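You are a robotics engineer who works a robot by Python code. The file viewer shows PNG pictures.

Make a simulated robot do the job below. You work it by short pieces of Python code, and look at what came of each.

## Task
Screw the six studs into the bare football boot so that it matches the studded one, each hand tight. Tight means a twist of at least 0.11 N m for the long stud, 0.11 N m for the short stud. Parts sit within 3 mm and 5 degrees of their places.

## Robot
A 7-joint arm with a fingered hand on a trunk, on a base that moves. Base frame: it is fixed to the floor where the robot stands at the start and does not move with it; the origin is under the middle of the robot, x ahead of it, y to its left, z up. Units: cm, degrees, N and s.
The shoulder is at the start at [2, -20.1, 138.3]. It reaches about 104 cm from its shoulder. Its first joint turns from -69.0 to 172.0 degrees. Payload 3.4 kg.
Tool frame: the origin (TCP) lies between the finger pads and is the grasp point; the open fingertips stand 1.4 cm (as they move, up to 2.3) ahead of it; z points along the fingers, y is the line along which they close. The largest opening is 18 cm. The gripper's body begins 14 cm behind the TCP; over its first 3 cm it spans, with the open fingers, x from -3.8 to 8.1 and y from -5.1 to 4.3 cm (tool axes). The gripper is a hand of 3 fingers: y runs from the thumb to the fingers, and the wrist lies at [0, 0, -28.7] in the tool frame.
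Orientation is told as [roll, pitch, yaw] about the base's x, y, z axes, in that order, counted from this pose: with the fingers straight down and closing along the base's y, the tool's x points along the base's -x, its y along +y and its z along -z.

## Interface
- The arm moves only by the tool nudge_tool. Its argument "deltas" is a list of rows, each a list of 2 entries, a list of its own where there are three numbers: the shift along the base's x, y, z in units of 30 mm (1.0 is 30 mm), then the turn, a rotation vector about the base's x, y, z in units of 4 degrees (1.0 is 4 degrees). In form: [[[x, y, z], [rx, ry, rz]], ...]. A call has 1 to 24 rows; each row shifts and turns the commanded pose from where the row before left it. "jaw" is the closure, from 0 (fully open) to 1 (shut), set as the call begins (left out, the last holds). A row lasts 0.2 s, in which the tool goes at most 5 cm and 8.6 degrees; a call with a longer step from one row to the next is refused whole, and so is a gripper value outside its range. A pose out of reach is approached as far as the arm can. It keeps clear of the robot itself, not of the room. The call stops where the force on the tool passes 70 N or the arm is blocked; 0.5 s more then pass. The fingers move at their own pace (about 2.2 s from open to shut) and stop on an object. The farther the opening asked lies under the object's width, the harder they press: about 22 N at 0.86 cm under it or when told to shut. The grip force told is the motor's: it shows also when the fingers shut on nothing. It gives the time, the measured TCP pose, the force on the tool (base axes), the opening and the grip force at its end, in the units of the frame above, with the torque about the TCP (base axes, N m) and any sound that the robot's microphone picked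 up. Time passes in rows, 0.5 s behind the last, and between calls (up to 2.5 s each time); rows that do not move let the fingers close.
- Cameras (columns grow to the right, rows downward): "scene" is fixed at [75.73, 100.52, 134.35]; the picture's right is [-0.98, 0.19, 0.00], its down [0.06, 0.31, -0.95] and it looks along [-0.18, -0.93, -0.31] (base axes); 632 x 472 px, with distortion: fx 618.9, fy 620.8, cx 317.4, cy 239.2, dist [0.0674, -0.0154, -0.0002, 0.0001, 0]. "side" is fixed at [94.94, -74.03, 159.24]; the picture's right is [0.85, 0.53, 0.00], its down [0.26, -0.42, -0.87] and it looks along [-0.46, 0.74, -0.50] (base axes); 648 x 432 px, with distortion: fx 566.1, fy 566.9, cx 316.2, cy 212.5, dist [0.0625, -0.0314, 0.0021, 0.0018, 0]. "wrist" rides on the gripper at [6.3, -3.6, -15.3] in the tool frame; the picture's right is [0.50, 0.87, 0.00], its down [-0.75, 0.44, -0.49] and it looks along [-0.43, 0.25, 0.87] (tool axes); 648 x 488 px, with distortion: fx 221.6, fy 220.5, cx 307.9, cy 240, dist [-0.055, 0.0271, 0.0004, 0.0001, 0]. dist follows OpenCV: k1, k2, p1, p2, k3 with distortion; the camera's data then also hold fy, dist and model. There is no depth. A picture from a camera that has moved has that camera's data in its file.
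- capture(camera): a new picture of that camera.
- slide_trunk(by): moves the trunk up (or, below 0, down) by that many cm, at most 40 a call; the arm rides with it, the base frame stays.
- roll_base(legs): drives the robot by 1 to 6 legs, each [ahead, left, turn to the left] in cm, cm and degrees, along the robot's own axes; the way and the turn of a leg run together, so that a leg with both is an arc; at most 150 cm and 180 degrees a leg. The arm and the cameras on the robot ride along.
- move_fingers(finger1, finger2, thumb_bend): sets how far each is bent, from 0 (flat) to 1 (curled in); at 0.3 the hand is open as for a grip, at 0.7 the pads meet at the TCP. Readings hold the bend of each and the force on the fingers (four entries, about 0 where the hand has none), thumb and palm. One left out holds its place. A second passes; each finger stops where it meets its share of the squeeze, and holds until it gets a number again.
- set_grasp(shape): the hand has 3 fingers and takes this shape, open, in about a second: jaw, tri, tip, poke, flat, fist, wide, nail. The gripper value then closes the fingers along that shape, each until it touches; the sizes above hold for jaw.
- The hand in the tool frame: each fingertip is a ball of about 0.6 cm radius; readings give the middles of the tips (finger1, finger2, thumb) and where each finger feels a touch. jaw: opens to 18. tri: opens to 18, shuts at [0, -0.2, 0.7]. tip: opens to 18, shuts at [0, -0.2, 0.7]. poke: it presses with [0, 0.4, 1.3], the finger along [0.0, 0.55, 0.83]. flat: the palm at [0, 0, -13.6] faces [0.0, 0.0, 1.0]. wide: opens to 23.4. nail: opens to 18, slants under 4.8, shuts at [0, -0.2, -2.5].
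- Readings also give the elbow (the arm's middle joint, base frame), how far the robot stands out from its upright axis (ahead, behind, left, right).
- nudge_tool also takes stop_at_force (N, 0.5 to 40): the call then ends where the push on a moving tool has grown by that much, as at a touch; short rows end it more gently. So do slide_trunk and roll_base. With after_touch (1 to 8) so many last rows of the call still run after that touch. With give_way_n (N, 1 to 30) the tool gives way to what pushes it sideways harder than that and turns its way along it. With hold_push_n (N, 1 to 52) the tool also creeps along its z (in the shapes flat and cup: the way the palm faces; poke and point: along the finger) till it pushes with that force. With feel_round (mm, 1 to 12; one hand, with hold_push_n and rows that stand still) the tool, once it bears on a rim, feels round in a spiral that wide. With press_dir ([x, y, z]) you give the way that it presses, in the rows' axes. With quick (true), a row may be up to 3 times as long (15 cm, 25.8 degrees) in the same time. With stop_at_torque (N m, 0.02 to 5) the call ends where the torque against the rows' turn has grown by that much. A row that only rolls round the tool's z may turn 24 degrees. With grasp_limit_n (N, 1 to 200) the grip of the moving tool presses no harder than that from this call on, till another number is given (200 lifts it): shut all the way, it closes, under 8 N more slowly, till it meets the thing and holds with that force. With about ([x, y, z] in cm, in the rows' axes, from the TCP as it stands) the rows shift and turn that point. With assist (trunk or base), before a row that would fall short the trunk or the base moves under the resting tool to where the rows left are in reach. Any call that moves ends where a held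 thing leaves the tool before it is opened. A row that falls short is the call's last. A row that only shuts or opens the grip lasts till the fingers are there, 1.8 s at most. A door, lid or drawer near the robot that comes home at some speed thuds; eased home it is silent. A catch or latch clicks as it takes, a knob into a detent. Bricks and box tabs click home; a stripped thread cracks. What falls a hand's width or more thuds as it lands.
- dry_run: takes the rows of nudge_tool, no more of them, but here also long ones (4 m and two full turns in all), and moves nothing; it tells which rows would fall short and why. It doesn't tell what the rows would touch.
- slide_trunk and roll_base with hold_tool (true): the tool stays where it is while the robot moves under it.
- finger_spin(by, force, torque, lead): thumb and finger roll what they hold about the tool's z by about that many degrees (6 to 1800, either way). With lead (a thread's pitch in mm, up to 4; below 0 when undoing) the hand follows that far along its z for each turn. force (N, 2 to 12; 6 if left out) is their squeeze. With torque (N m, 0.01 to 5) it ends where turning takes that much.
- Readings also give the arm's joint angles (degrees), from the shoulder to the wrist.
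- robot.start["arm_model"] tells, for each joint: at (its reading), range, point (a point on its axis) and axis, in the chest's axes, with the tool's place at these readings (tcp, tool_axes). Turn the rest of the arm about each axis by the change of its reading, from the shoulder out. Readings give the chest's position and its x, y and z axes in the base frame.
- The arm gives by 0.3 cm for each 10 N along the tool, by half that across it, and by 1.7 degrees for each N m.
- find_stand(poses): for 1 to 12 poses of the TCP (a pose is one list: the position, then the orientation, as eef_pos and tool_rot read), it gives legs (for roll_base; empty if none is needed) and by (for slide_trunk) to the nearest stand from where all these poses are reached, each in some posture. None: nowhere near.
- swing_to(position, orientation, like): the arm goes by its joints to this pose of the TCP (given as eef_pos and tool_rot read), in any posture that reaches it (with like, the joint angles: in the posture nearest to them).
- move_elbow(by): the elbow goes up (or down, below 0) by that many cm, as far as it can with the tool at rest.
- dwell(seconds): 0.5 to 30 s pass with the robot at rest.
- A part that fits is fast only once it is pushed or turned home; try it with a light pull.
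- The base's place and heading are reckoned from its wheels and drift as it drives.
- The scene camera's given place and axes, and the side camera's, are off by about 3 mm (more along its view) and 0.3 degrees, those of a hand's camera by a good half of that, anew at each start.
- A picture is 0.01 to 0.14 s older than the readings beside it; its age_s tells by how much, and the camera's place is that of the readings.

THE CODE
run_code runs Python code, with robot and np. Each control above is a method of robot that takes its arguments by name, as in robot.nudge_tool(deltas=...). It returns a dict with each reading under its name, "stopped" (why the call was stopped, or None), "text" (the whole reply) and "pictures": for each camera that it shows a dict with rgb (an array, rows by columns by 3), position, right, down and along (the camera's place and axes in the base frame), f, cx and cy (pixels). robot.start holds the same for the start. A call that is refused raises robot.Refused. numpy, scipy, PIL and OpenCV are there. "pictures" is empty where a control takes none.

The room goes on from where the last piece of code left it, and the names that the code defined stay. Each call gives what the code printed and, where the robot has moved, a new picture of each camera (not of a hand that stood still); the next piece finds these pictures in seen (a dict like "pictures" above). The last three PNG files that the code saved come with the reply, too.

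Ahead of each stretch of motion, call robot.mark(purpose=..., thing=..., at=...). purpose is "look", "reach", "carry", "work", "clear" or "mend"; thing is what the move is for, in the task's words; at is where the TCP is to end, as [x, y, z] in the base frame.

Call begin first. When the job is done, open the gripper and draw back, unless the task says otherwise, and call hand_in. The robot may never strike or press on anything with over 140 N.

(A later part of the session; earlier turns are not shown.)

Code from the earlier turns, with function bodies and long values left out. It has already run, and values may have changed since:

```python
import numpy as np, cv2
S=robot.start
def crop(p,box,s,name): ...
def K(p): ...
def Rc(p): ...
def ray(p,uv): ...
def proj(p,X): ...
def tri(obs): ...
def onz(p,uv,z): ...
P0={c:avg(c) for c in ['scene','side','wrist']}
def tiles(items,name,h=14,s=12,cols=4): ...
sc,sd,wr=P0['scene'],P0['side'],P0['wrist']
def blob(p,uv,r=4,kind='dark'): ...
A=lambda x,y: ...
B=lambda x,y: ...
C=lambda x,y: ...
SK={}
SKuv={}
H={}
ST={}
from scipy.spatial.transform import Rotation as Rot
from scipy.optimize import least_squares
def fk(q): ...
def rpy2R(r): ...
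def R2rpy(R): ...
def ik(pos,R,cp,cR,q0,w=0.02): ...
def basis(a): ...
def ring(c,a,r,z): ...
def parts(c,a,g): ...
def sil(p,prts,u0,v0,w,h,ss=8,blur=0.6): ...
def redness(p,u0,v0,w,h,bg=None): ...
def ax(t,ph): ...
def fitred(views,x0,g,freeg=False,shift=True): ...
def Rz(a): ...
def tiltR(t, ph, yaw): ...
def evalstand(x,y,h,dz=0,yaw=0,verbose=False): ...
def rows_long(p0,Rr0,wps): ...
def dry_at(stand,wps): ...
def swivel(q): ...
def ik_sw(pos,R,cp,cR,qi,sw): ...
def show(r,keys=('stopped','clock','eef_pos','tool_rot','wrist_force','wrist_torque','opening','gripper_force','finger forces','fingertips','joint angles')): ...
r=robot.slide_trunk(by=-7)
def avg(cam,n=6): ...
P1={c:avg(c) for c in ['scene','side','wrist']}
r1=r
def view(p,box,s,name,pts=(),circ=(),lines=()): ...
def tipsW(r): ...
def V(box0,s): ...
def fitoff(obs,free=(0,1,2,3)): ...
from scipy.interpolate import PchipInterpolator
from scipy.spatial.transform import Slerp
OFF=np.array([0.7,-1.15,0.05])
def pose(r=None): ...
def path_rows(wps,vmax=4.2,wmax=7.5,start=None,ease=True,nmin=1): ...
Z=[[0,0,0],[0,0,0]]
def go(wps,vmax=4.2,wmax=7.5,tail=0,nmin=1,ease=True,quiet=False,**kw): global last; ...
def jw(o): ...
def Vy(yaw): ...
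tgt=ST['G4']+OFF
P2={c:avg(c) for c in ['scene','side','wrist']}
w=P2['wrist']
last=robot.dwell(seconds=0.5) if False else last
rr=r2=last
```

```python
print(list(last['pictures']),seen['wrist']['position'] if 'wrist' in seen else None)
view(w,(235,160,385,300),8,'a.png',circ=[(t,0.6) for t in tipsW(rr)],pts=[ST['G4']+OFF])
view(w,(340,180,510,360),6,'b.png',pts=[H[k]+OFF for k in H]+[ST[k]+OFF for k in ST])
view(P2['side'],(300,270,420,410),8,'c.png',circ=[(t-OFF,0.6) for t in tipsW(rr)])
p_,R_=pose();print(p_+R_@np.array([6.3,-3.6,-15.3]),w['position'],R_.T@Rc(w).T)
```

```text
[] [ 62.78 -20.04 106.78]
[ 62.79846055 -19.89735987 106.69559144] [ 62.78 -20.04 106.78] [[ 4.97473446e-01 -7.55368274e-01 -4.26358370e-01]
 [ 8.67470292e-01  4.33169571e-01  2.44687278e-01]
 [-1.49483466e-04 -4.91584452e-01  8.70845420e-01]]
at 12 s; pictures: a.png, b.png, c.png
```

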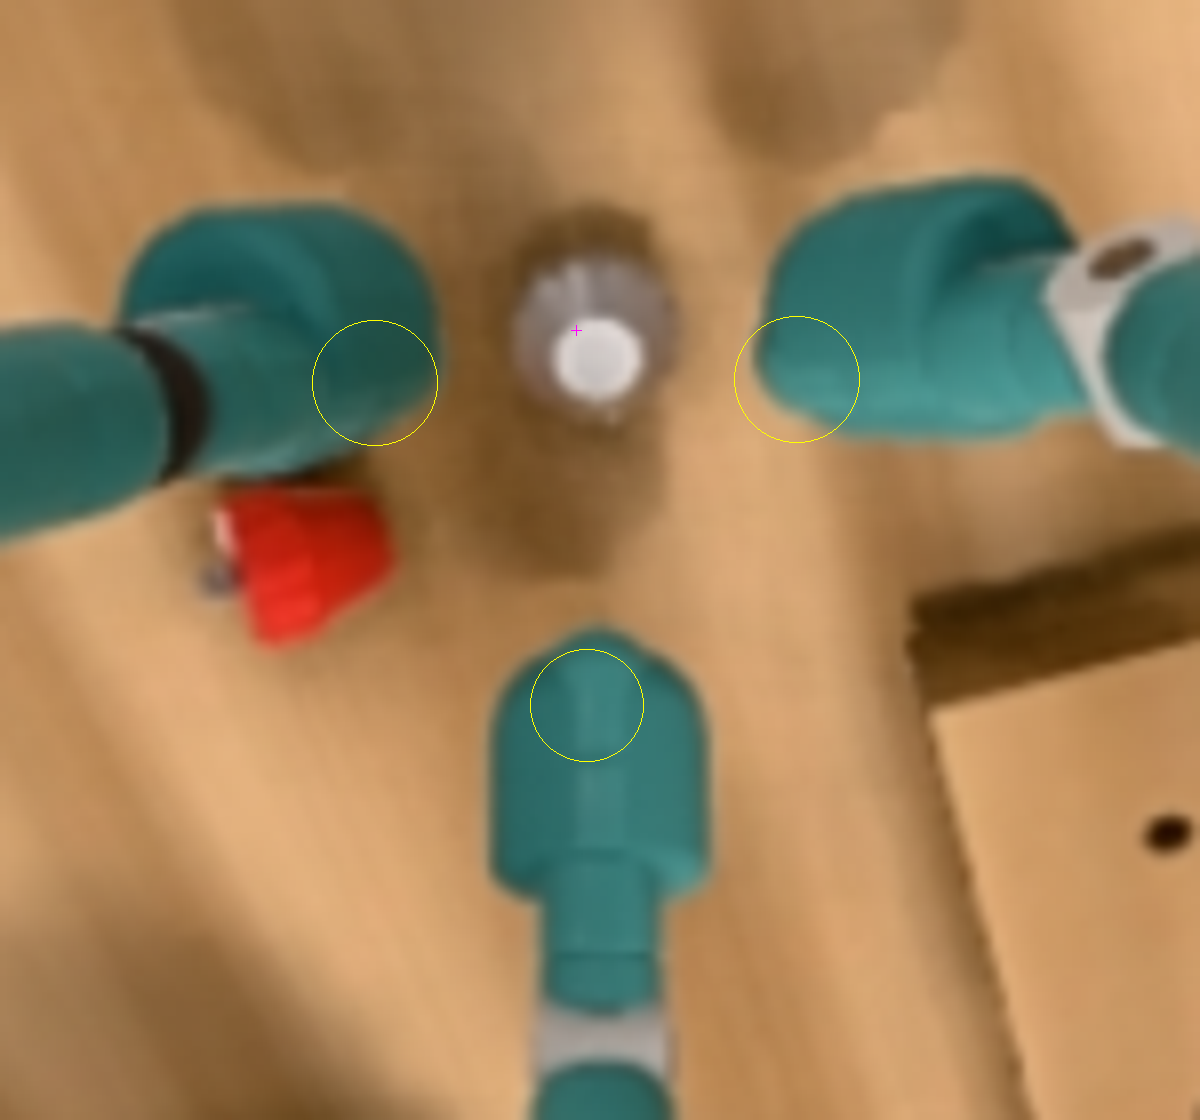

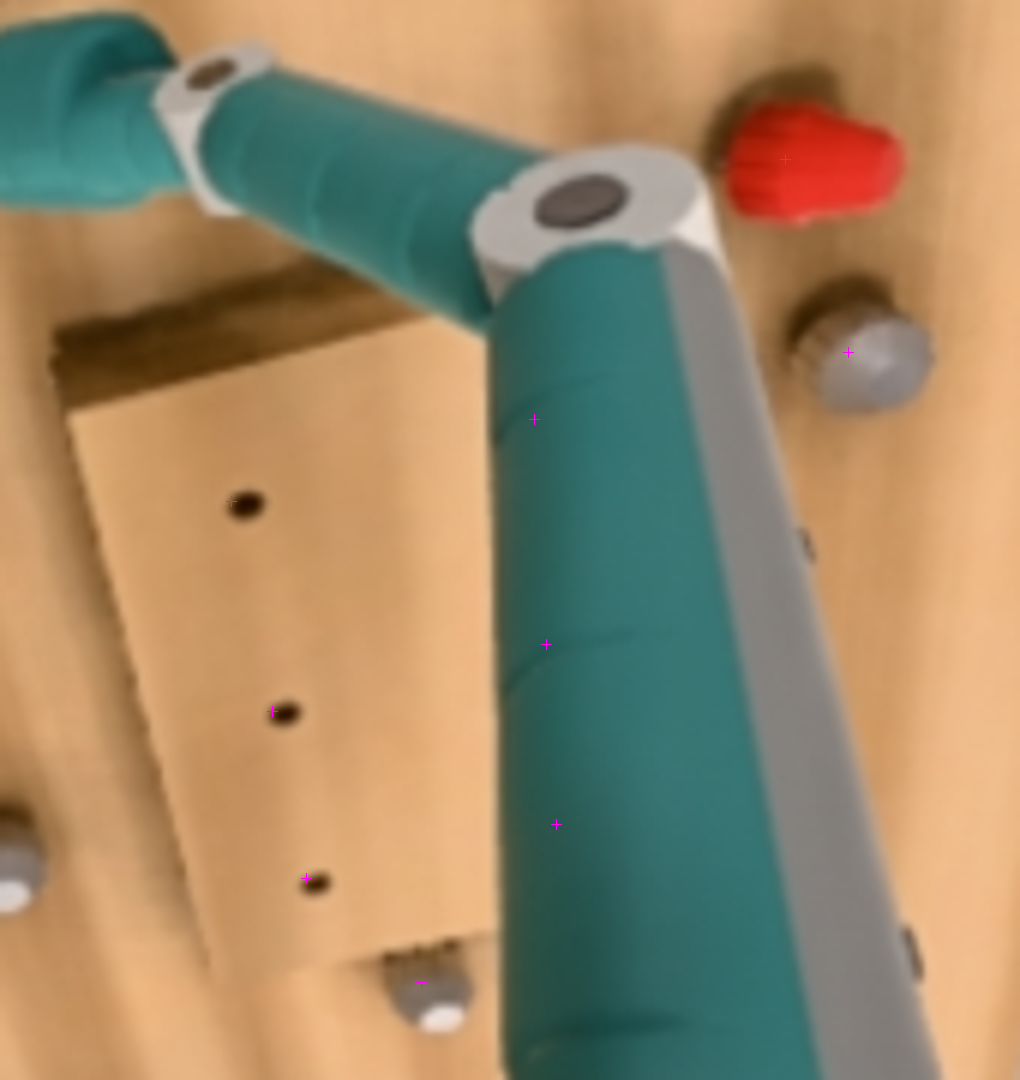

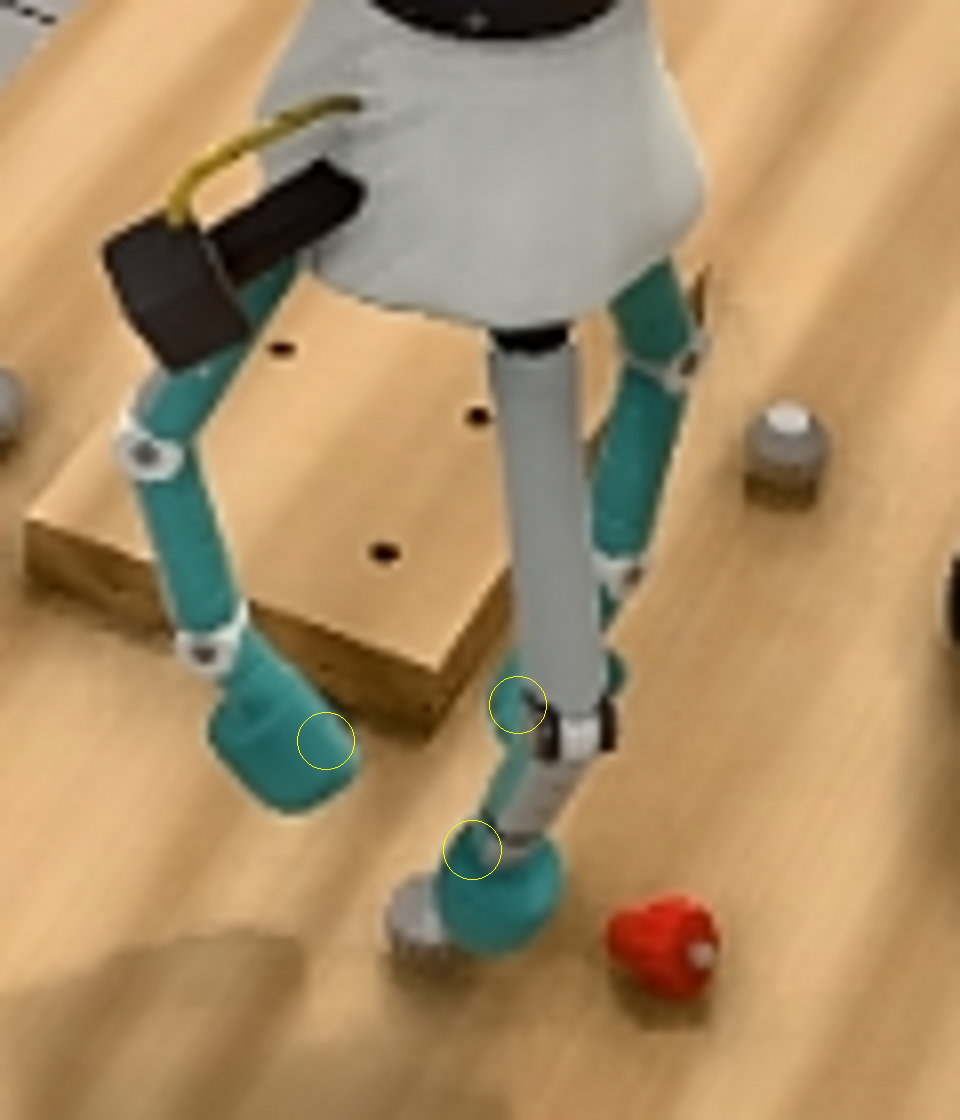

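```python
# camera in tool from the two resting readings
def camtool(r,w):
    p_,R_=pose(r);return R_.T@(w['position']-p_),R_.T@Rc(w).T
print(camtool(S,P0['wrist']),camtool(r1,P1['wrist']))
CT,CR=camtool(S,P0['wrist'])
def toolpose(w):
    R_=Rc(w).T@CR.T;return w['position']-R_@CT,R_
tp,tR=toolpose(w);print(tp,R2rpy(tR))
tips=tp+np.array(last['fingertips'])@tR.T
view(P2['scene'],(235,190,315,310),9,'a.png',circ=[(t-OFF,0.6) for t in tips])
T=V((235,160),8)
top=T(598,358)
for z in [87.3,87.6,87.9]: print(z,onz(w,top,z).round(2),onz(w,T(597,330),z-0.8).round(2))
T2=V((340,180),6)
hw={'h4':blob(w,T2(246,504),4),'h5':blob(w,T2(284,713),3),'h6':blob(w,T2(315,883),3)}
for k in hw: print(k,onz(w,hw[k],87.85).round(2),(onz(w,hw[k],87.85)-H[k]).round(2))
print(fitoff([(w,H[k],hw[k]) for k in hw],(0,1,2)))
def studlines(c,a,g):
    rf,hf,rc,rt,h=g[:5];c=np.array(c,float);a=np.array(a,float)
    return [ring(c,a,rf,0),ring(c,a,rf,hf),ring(c,a,rt,h),ring(c,a,0.25,-0.5)]
gS=[0.95,0.6,0.85,0.5,1.3]
c=onz(w,top,87.65)-[0,0,1.3]
view(w,(290,180,330,220),20,'b.png',lines=studlines(c,[0,0,1],gS));print(c)
```

```text
(array([  6.22626091,  -3.66689515, -15.34123708]), array([[ 0.49824944, -0.75589184, -0.42468113],
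       [ 0.86704001,  0.43353183,  0.24560475],
       [-0.00139948, -0.49060122,  0.87138564]])) (array([  6.42417584,  -3.75668756, -15.30239731]), array([[ 5.01210362e-01, -7.52494348e-01, -4.27160198e-01],
       [ 8.65415518e-01,  4.35803301e-01,  2.47648550e-01],
       [-1.18296253e-04, -4.93801245e-01,  8.69604956e-01]]))
[ 64.50082087 -13.03790386  91.43132317] [ 0.06700264  0.10516737 45.45014037]
87.3 [ 64.4 -13.1  87.3] [ 64.39 -13.16  86.5 ]
87.6 [ 64.37 -13.2   87.6 ] [ 64.37 -13.26  86.8 ]
87.9 [ 64.35 -13.31  87.9 ] [ 64.34 -13.36  87.1 ]
h4 [58.75 -5.01 87.85] [ 0.45 -1.02  0.07]
h5 [58.48  0.24 87.85] [ 0.45 -0.95  0.  ]
h6 [58.2   5.46 87.85] [ 0.5  -0.9   0.04]
(array([ 0.5 , -1.14,  0.21]), array([-0.23, -0.03,  0.01,  0.19,  0.26, -0.17]))
[ 64.37045866 -13.22078041  86.35      ]
at 12 s; pictures: a.png, b.png
```

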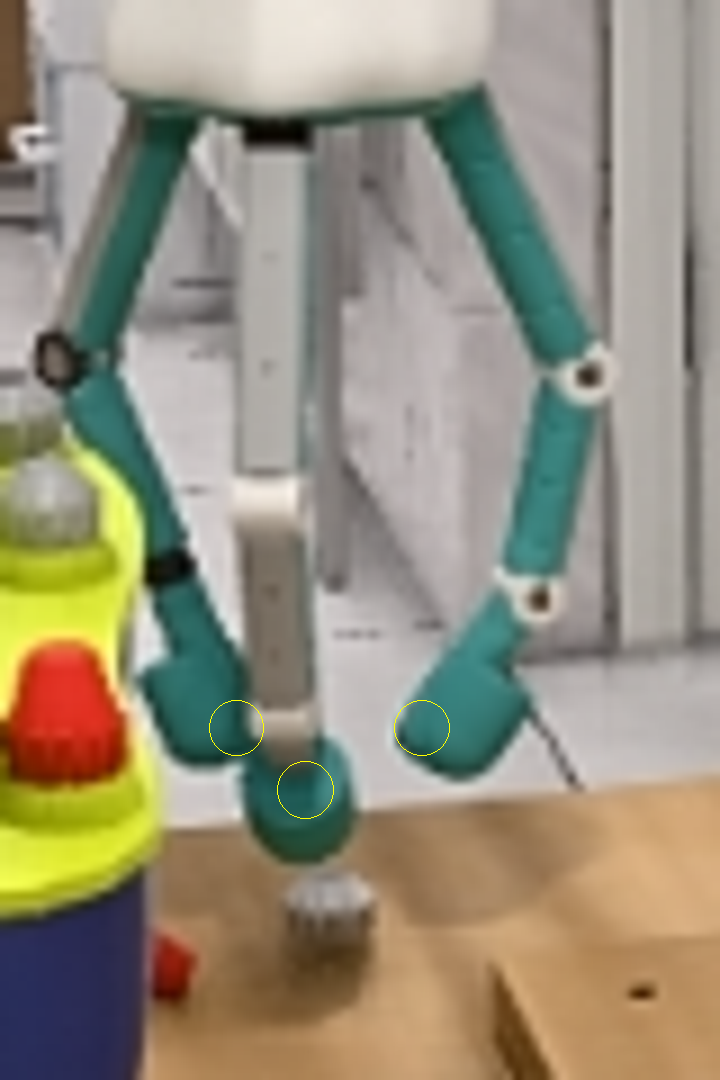

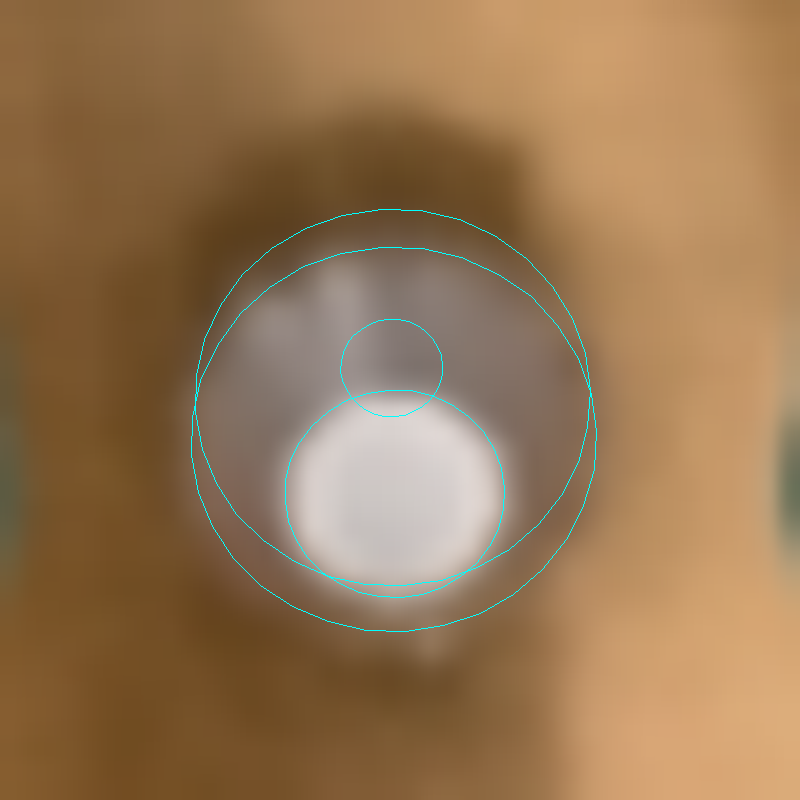

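```python
last['eef_pos']=list(tp);last['tool_rot']=list(R2rpy(tR))
go([([64.5,-13.15,88.6],Vy(45))],vmax=1.5,jaw=jw(2.9))
go([([64.5,-13.15,87.0],Vy(45))],vmax=0.15,ease=False,stop_at_force=2.0);print(last['text'])
def snap(cams=('wrist',),n=6): return {c:avg(c,n) for c in cams}
P3=snap(('wrist','scene'));w=P3['wrist'];tp,tR=toolpose(w);print(tp,R2rpy(tR))
tips=tp+np.array(last['fingertips'])@tR.T
view(w,(260,185,360,275),10,'a.png',circ=[(t,0.6) for t in tips],lines=studlines([64.37,-13.22,86.35],[0,0,1],gS))
view(P3['scene'],(245,265,300,310),16,'b.png',circ=[(t-OFF,0.6) for t in tips])
```

```text
stopped: None | clock: 12.9 | eef_pos: [64.59, -13.02, 88.54] | tool_rot: [0.2, 0.0, 44.9] | wrist_force: [-0.2, 0.7, -0.2] | wrist_torque: [0.01, -0.01, 0.0] | opening: 2.81 | gripper_force: 0.0 | finger forces: [0.0, 0.1, 0.0, 0.0, 0.0, 0.0] | fingertips: [[1.83, 0.94, 0.66], [-1.8, 1.03, 0.63], [0.03, -2.07, 0.78]] | joint angles: [40.3, 114.4, -94.7, 82.1, -55.5, 46.1, 42.5]
stopped: stopped in row 10: the force on the tool changed by as much as was asked; the commanded pose now lies on the row's line, as far along as the tool got | clock: 15.4 | eef_pos: [64.46, -13.29, 87.48] | tool_rot: [0.1, 0.0, 44.8] | wrist_force: [0.8, -0.3, 1.0] | wrist_torque: [0.05, -0.01, -0.01] | opening: 2.87 | gripper_force: 0.0 | finger forces: [0.2, 0.1, 0.1, 0.0, 0.3, 0.1] | fingertips: [[1.83, 0.94, 0.66], [-1.8, 1.03, 0.63], [0.03, -2.07, 0.78]] | joint angles: [40.7, 113.5, -96.3, 81.5, -54.7, 44.6, 41.8]
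clock: 15.4
eef_pos: [64.46, -13.29, 87.48]
tool_rot: [0.1, 0.0, 44.8]
wrist_force: [0.8, -0.3, 1.0]
wrist_torque: [0.05, -0.01, -0.01]
opening: 2.87
gripper_force: 0.0
shape: tip
bend: [0.64, 0.64, 0.64]
finger forces: [0.2, 0.1, 0.1, 0.0, 0.3, 0.1]
fingertips: [[1.83, 0.94, 0.66], [-1.8, 1.03, 0.63], [0.03, -2.07, 0.78]]
joint angles: [40.7, 113.5, -96.3, 81.5, -54.7, 44.6, 41.8]
elbow: [38.9, -13.72, 140.33]
joints allow a turn about the tool's z of: [220.0, -220.0]
trunk travel left (down, up): [-41.7, 12.5]
robot x, y, heading: [3.13, 30.7, 44.5]
stands out: [29.1, 29.0, 26.7, 85.0]
chest position: [2.69, 29.11, 131.33]
chest axes: [[0.7114, 0.7028, 0.0045], [-0.7028, 0.7114, 0.0069], [0.0016, -0.0081, 1.0]]
stopped in row 10: the force on the tool changed by as much as was asked; the commanded pose now lies on the row's line, as far along as the tool got
[ 64.29359865 -13.30783075  87.42209948] [-0.09569815 -0.26188007 44.86618973]
at 15 s; pictures: scene, wrist, side, a.png, b.png
```

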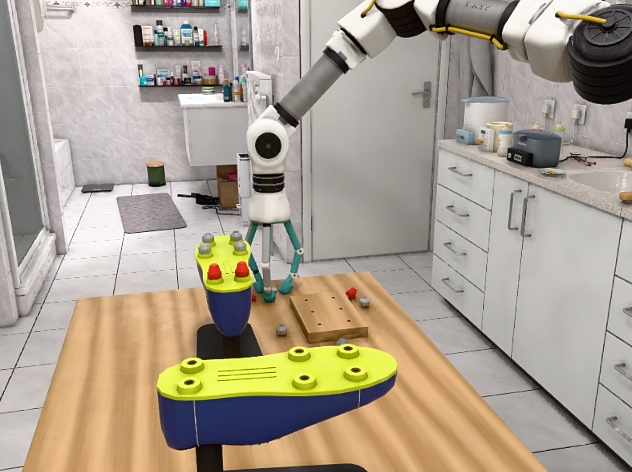

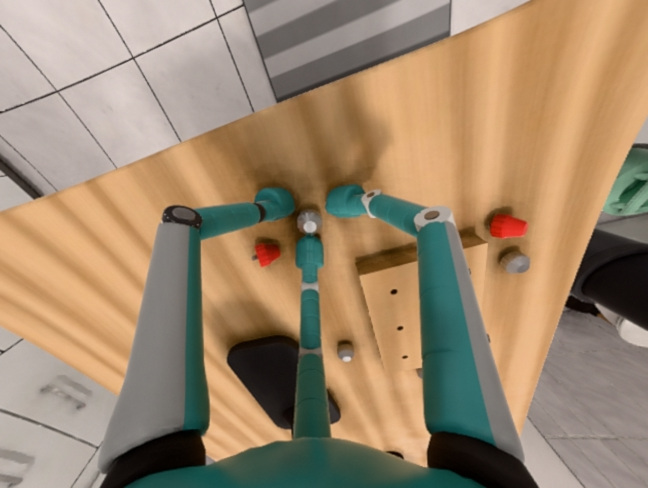

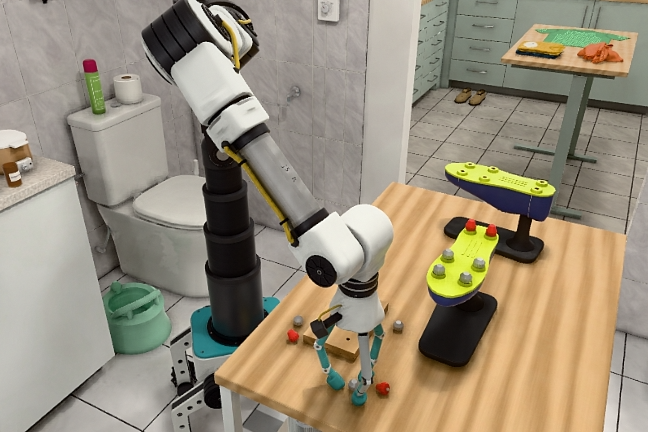

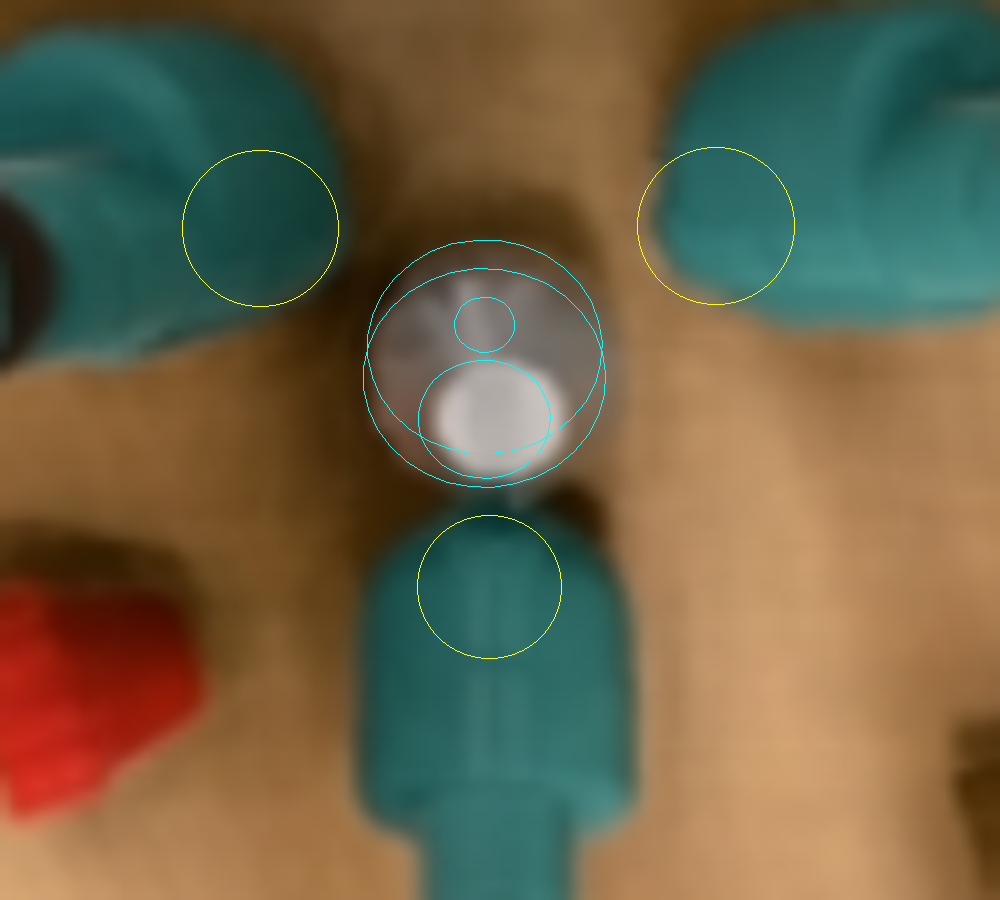

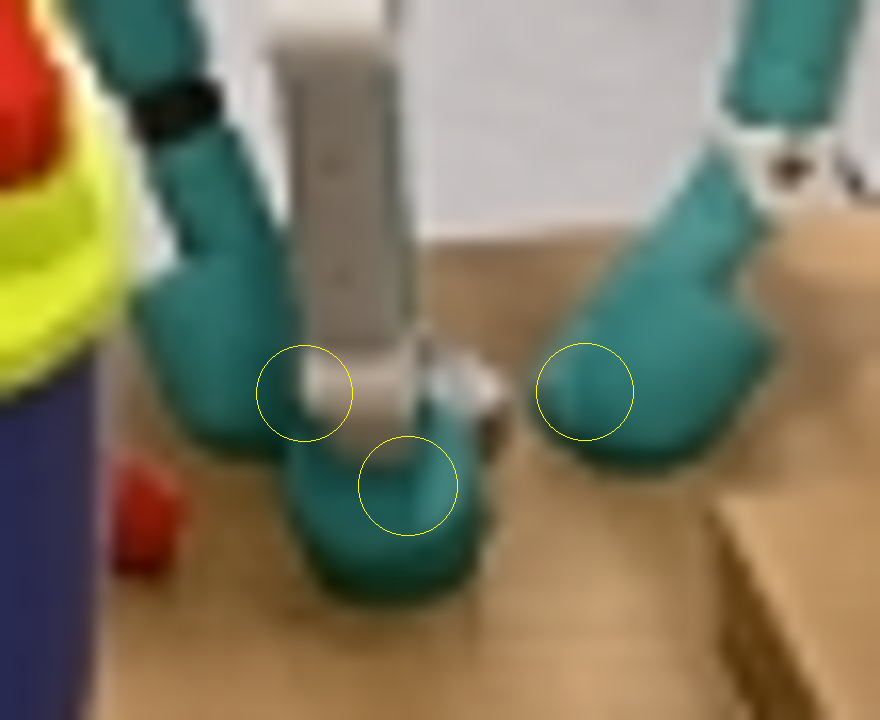

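```python
def nud(d,rot=(0,0,0),n=1,tail=0,**kw):
    global last
    rows=[[(np.array(d,float)/3/n).tolist(),(np.array(rot,float)/4/n).tolist()]]*n+[Z]*tail
    last=robot.nudge_tool(deltas=rows,**kw);show(last);return last
nud([0.05,0.17,0.03])
nud([0,0,0],jaw=1.0,grasp_limit_n=7);print(last['text'])
P4=snap(('wrist','scene'));w=P4['wrist'];tp,tR=toolpose(w);print(tp,R2rpy(tR))
tips=tp+np.array(last['fingertips'])@tR.T
view(w,(275,190,345,255),14,'a.png',circ=[(t,0.6) for t in tips])
```

```text
stopped: None | clock: 16.1 | eef_pos: [64.46, -12.99, 87.51] | tool_rot: [0.1, 0.0, 44.8] | wrist_force: [0.3, 0.2, 0.6] | wrist_torque: [0.0, -0.05, -0.02] | opening: 2.97 | gripper_force: 0.1 | finger forces: [0.2, 0.0, 0.0, 0.1, 0.1, 0.0] | fingertips: [[1.83, 0.94, 0.66], [-1.8, 1.03, 0.63], [0.03, -2.07, 0.78]] | joint angles: [40.4, 113.4, -96.0, 81.8, -55.0, 44.5, 42.2]
stopped: None | clock: 17.0 | eef_pos: [64.42, -12.99, 87.55] | tool_rot: [0.1, 0.0, 44.8] | wrist_force: [0.4, 0.5, 0.1] | wrist_torque: [0.0, -0.01, -0.01] | opening: 1.46 | gripper_force: 6.6 | finger forces: [2.7, 2.8, 0.0, 0.0, 2.4, 0.0] | fingertips: [[1.27, 0.66, 0.78], [-1.17, 0.69, 0.8], [0.01, -1.41, 0.82]] | joint angles: [40.4, 113.5, -95.9, 81.9, -55.0, 44.5, 42.2]
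clock: 17.0
eef_pos: [64.42, -12.99, 87.55]
tool_rot: [0.1, 0.0, 44.8]
wrist_force: [0.4, 0.5, 0.1]
mean force: [0.01, 0.05, 0.82]
wrist_torque: [0.0, -0.01, -0.01]
opening: 1.46
gripper_force: 6.6
shape: tip
bend: [0.66, 0.66, 0.67]
finger forces: [2.7, 2.8, 0.0, 0.0, 2.4, 0.0]
fingertips: [[1.27, 0.66, 0.78], [-1.17, 0.69, 0.8], [0.01, -1.41, 0.82]]
touch: [[0.91, 0.52, 0.81], [-0.87, 0.48, 0.82], [-0.06, -0.83, 0.85]]
joint angles: [40.4, 113.5, -95.9, 81.9, -55.0, 44.5, 42.2]
elbow: [38.72, -13.21, 140.46]
joints allow a turn about the tool's z of: [220.0, -220.0]
trunk travel left (down, up): [-41.7, 12.5]
robot x, y, heading: [3.13, 30.7, 44.5]
stands out: [29.1, 29.0, 26.7, 84.9]
chest position: [2.7, 29.1, 131.33]
chest axes: [[0.7114, 0.7028, 0.0045], [-0.7028, 0.7114, 0.007], [0.0017, -0.0081, 1.0]]
[ 64.28090029 -12.97851269  87.5447664 ] [ 4.46990373e-03 -1.41035521e-01  4.49426897e+01]
at 17 s; pictures: scene, wrist, side, a.png
```

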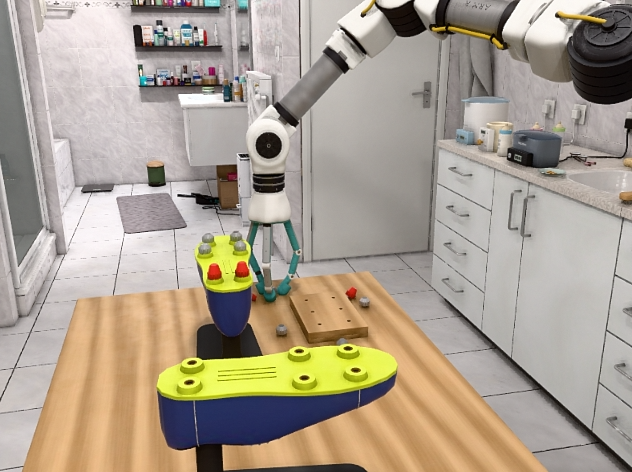

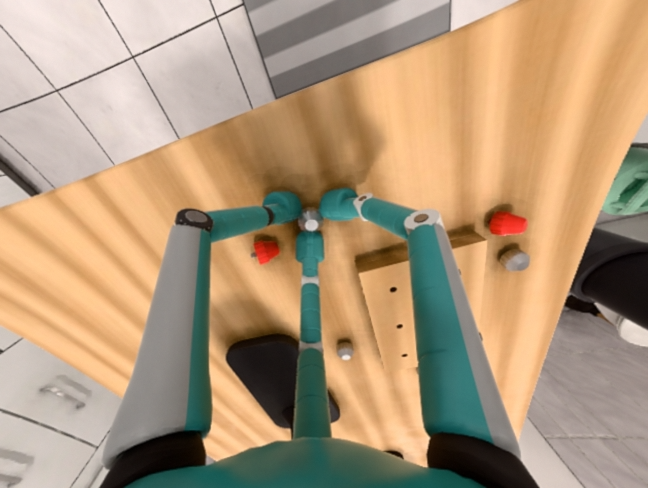

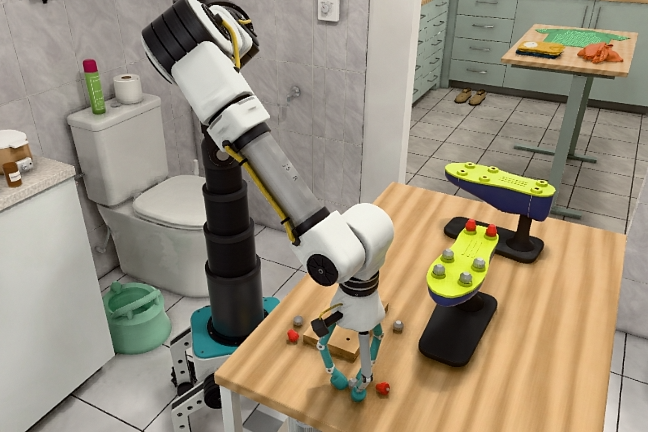

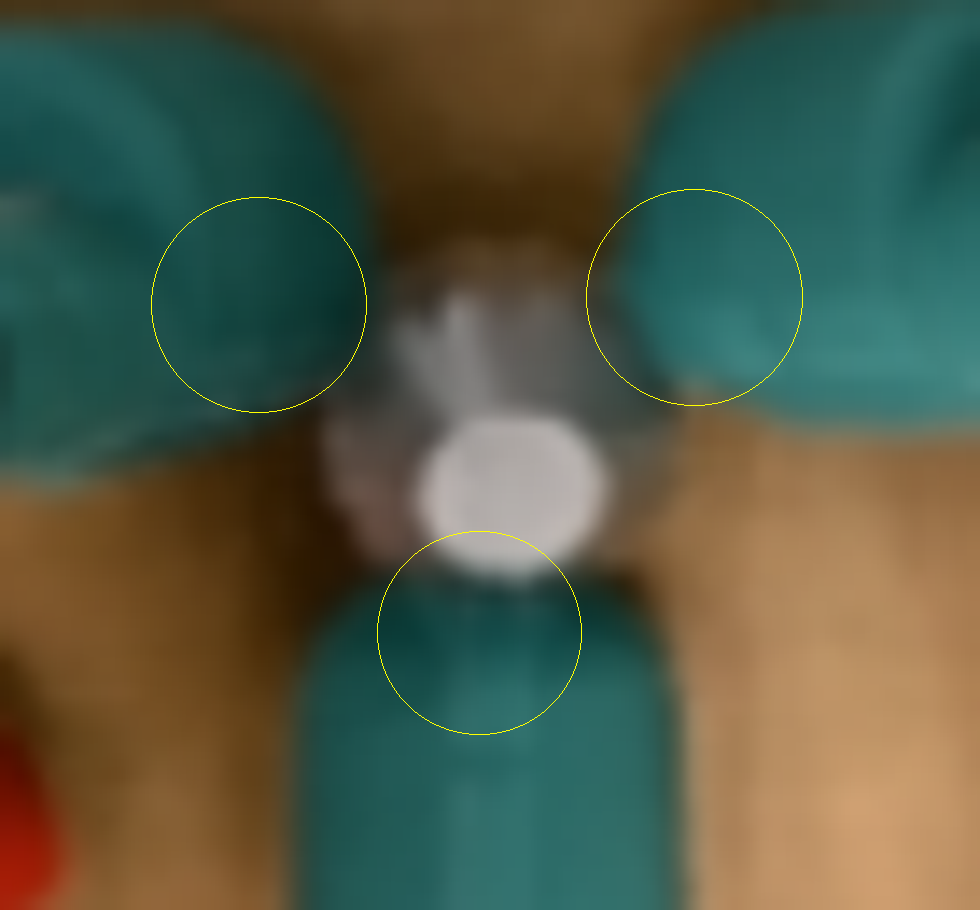

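```python
SKr={k:SK[k]+[0.72,-1.15,0.05] for k in SK}
t=SKr['midF']
robot.mark(purpose="carry",thing="short stud",at=[t[0],t[1],104.6])
p_,_=pose()
go([(p_+[0,0,2.5],Vy(45)),([62,-8,101],Vy(60)),([61.5,6,110],Vy(80)),([66,36,111],Vy(110)),([t[0],t[1],107.6],Vy(115))],grasp_limit_n=12)
P5=snap(('wrist','scene'));w=P5['wrist'];tp,tR=toolpose(w);print(tp,R2rpy(tR),last.get('touch'))
tips=tp+np.array(last['fingertips'])@tR.T
view(w,(215,120,405,290),6,'a.png',pts=list(SKr.values()))
view(P5['scene'],(260,300,350,395),11,'b.png')
```

```text
stopped: None | clock: 21.8 | eef_pos: [67.93, 47.47, 107.53] | tool_rot: [-0.2, -0.3, 115.2] | wrist_force: [0.5, -1.6, 0.2] | wrist_torque: [0.01, 0.0, 0.0] | opening: 1.53 | gripper_force: 11.8 | finger forces: [10.6, 10.4, 0.0, 0.0, 10.2, 0.0] | fingertips: [[1.23, 0.68, 0.69], [-1.11, 0.82, 0.77], [0.03, -1.15, 0.74]] | joint angles: [-49.5, 140.0, 24.5, 78.4, -49.7, 65.7, 31.1]
[ 67.7486207   47.30505354 107.60527467] [-1.08399574e-01 -3.91876441e-01  1.15234272e+02] [[0.82, 0.5, 0.75], [-0.8, 0.45, 0.69], [0.02, -0.91, 0.69]]
at 22 s; pictures: scene, wrist, side, a.png, b.png
```

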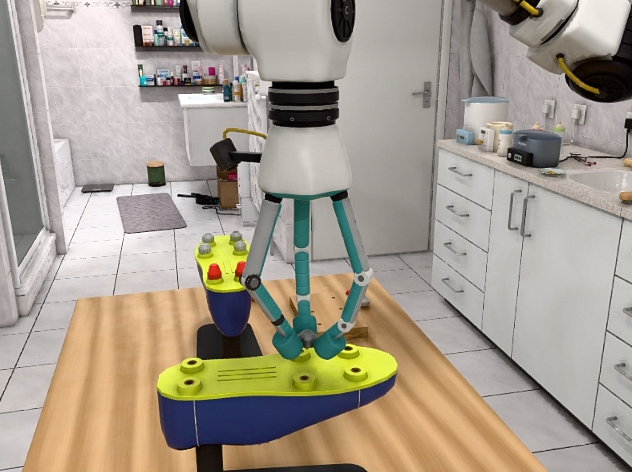

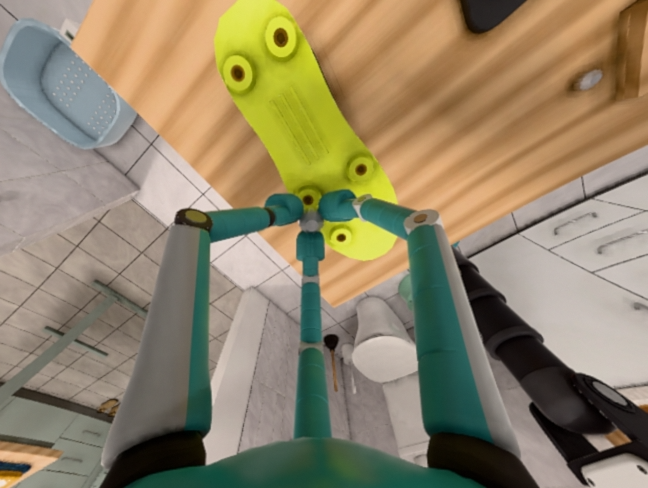

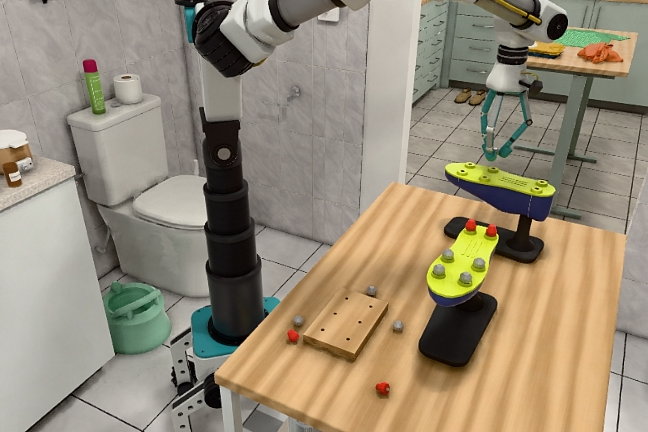

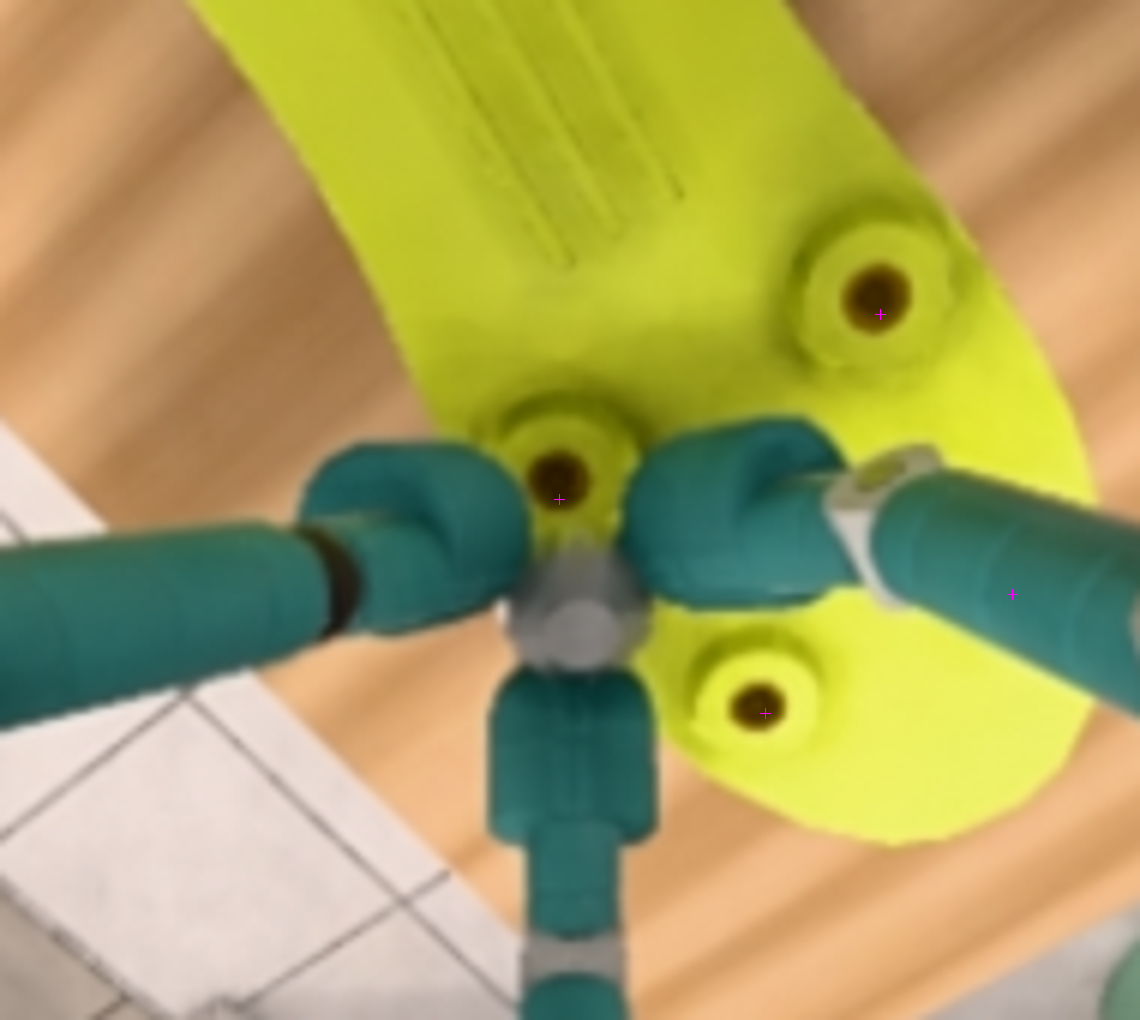

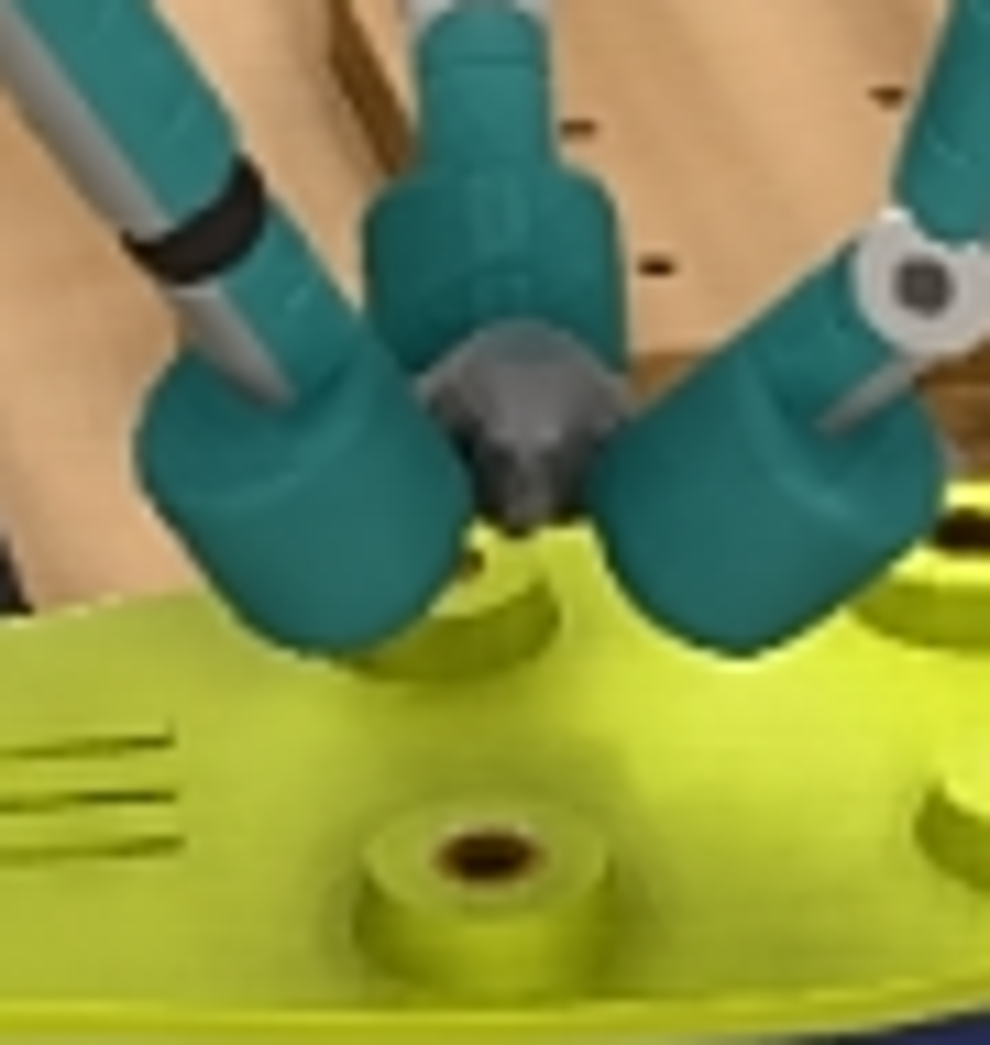

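```python
SKc={k:onz(sc,SKuv[k][0],103.07) for k in SK}
for k in SK: print(k,SKc[k].round(2))
def dark(p,uv,r):
    # centre of a socket's brown disc: green channel deficit, saturated
    for it in range(3):
        u,v=int(round(uv[0])),int(round(uv[1]))
        a=p['rgb'][v-r:v+r+1,u-r:u+r+1].astype(float);g=a[...,1]
        yy,xx=np.mgrid[-r:r+1,-r:r+1];m=(xx**2+yy**2<=r*r+1)
        hi=np.median(g[m&(xx**2+yy**2>(r-1.5)**2)]);lo=g[m].min();wt=np.clip(((hi-g)/(hi-lo)-0.25)/0.4,0,1)*m
        uv=np.array([u+(wt*xx).sum()/wt.sum(),v+(wt*yy).sum()/wt.sum()])
    return uv
def locate(w,names,guess=None,rots=0.25):
    # wrist camera in the fixed cameras' frame, from the sockets
    g=dict(w);g['position']=w['position']-(OFF if guess is None else guess)
    uv={}
    for k in names:
        u=proj(g,SKc[k])[0];rad=int(round(0.75*w['f']/((SKc[k]-g['position'])@g['along'])))
        a=w['rgb'][int(u[1])-rad:int(u[1])+rad+1,int(u[0])-rad:int(u[0])+rad+1,1].astype(float);a=cv2.GaussianBlur(a,(0,0),1.5)
        j=np.unravel_index(a.argmin(),a.shape);uv[k]=dark(w,(int(u[0])-rad+j[1],int(u[1])-rad+j[0]),rad)
    def cam(x):
        c=dict(w);Rr=Rot.from_rotvec(x[3:],degrees=True).as_matrix();c['position']=g['position']+x[:3]
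        for n in('right','down','along'): c[n]=Rr@w[n]
        return c
    f=lambda x:np.r_[np.concatenate([(proj(cam(x),SKc[k])[0]-uv[k])/0.3 for k in names]),x[3:]/rots]
    s=least_squares(f,np.zeros(6));c=cam(s.x)
    print('offset',(w['position']-c['position']).round(2),'rot',s.x[3:].round(2),'res px',(s.fun[:-3]*0.3).round(1))
    return c
wc=locate(w,['heelN','heelF','midN','midF','toeF'])
tw=V((215,120),6)(578,632);ts=V((260,300),11)(527,350)
top,e=tri([(wc,tw),(P5['scene'],ts)]);print(top,e,top-SKc['midF'])
view(wc,(290,200,330,240),22,'a.png',lines=studlines(top-[0,0,1.3],[0,0,1],gS))
view(P5['scene'],(292,322,324,354),28,'b.png',lines=studlines(top-[0,0,1.3],[0,0,1],gS))
```

```text
toeN [ 61.64  43.29 103.07]
toeF [ 61.96  47.86 103.07]
midN [ 66.84  43.   103.07]
midF [ 67.18  48.35 103.07]
heelN [ 77.83  43.26 103.07]
heelF [ 78.07  47.05 103.07]
offset [ 1.   -1.25  0.2 ] rot [-0.01 -0.07  0.29] res px [-0.1  0.2 -0.3 -0.1 -0.   0.3  0.5 -0.5 -0.   0.1]
[ 66.8002393   48.28935187 107.89722508] [0.01, 0.01] [-0.38335714 -0.06470954  4.82722508]
at 22 s; pictures: a.png, b.png
```

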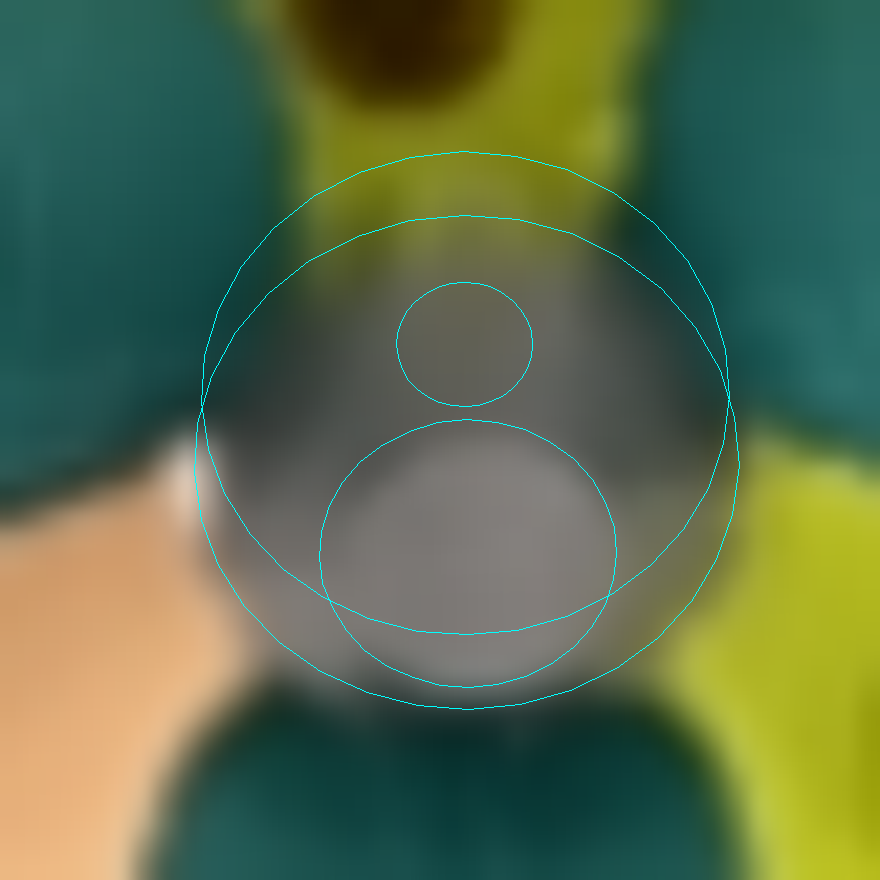

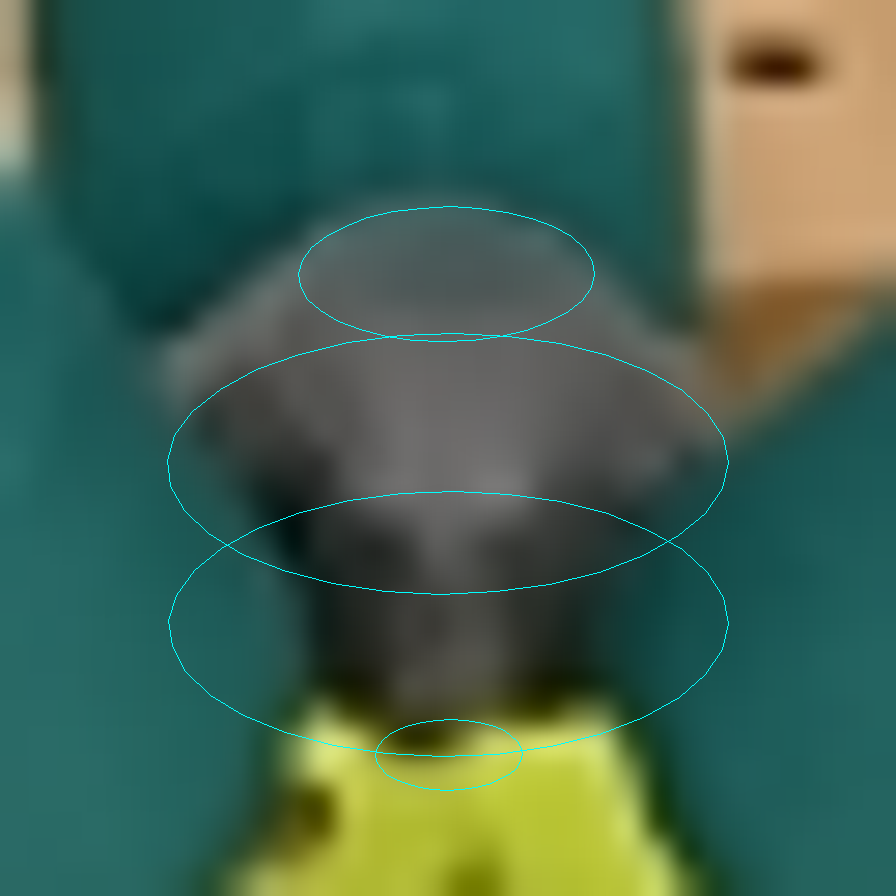

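```python
gS=[0.98,0.72,0.9,0.52,1.17];PIN=0.55
def studlines(c,a,g):
    rf,hf,rc,rt,h=g[:5];c=np.array(c,float);a=np.array(a,float)
    return [ring(c,a,rf,0),ring(c,a,rf,hf),ring(c,a,rt,h),ring(c,a,0.25,-PIN)]
def rel(d,rot=(0,0,0),vmax=1.2,**kw):
    p_,R_=pose();return go([(p_+np.array(d,float),Rot.from_rotvec(rot,degrees=True).as_matrix()@R_)],vmax=vmax,**kw)
rel([0.34,0.05,-2.7],rot=(0.15,0.3,0))
P6=snap(('wrist','scene'));w=P6['wrist']
wc=locate(w,['heelN','heelF','midN','toeF'],guess=np.array([1,-1.25,.2]))
TOPW=np.array([311.0,224.8])
o,d=ray(wc,TOPW);L=np.linalg.norm(top-locate(P5['wrist'],['heelN','heelF','midN','midF','toeF'])['position']);top2=o+d*L;print(L,top2-SKc['midF'])
view(wc,(290,200,330,240),20,'a.png',lines=studlines(top2-[0,0,gS[4]],[0,0,1],gS),pts=[SKc['midF']])
view(P6['scene'],(284,345,324,392),20,'b.png',lines=studlines(top2-[0,0,gS[4]],[0,0,1],gS),pts=[SKc['midF']])
```

```text
stopped: None | clock: 23.9 | eef_pos: [68.31, 47.35, 104.85] | tool_rot: [-0.2, -0.6, 115.0] | wrist_force: [0.3, 0.5, 0.1] | wrist_torque: [0.02, 0.01, 0.01] | opening: 1.54 | gripper_force: 12.1 | finger forces: [11.4, 10.4, 0.0, 0.0, 10.9, 0.0] | fingertips: [[1.23, 0.63, 0.74], [-1.05, 0.64, 0.72], [-0.01, -1.31, 0.75]] | joint angles: [-52.1, 139.8, 24.2, 78.1, -49.9, 63.0, 30.6]
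offset [ 0.92 -1.24  0.07] rot [-0.02 -0.13  0.3 ] res px [-0.   0.2 -0.3 -0.1  0.4  0.  -0.1 -0.2]
offset [ 1.   -1.25  0.2 ] rot [-0.01 -0.07  0.29] res px [-0.1  0.2 -0.3 -0.1 -0.   0.3  0.5 -0.5 -0.   0.1]
16.428209521622943 [-0.00480544 -0.09105003  2.15924014]
at 24 s; pictures: scene, wrist, side, a.png, b.png
```

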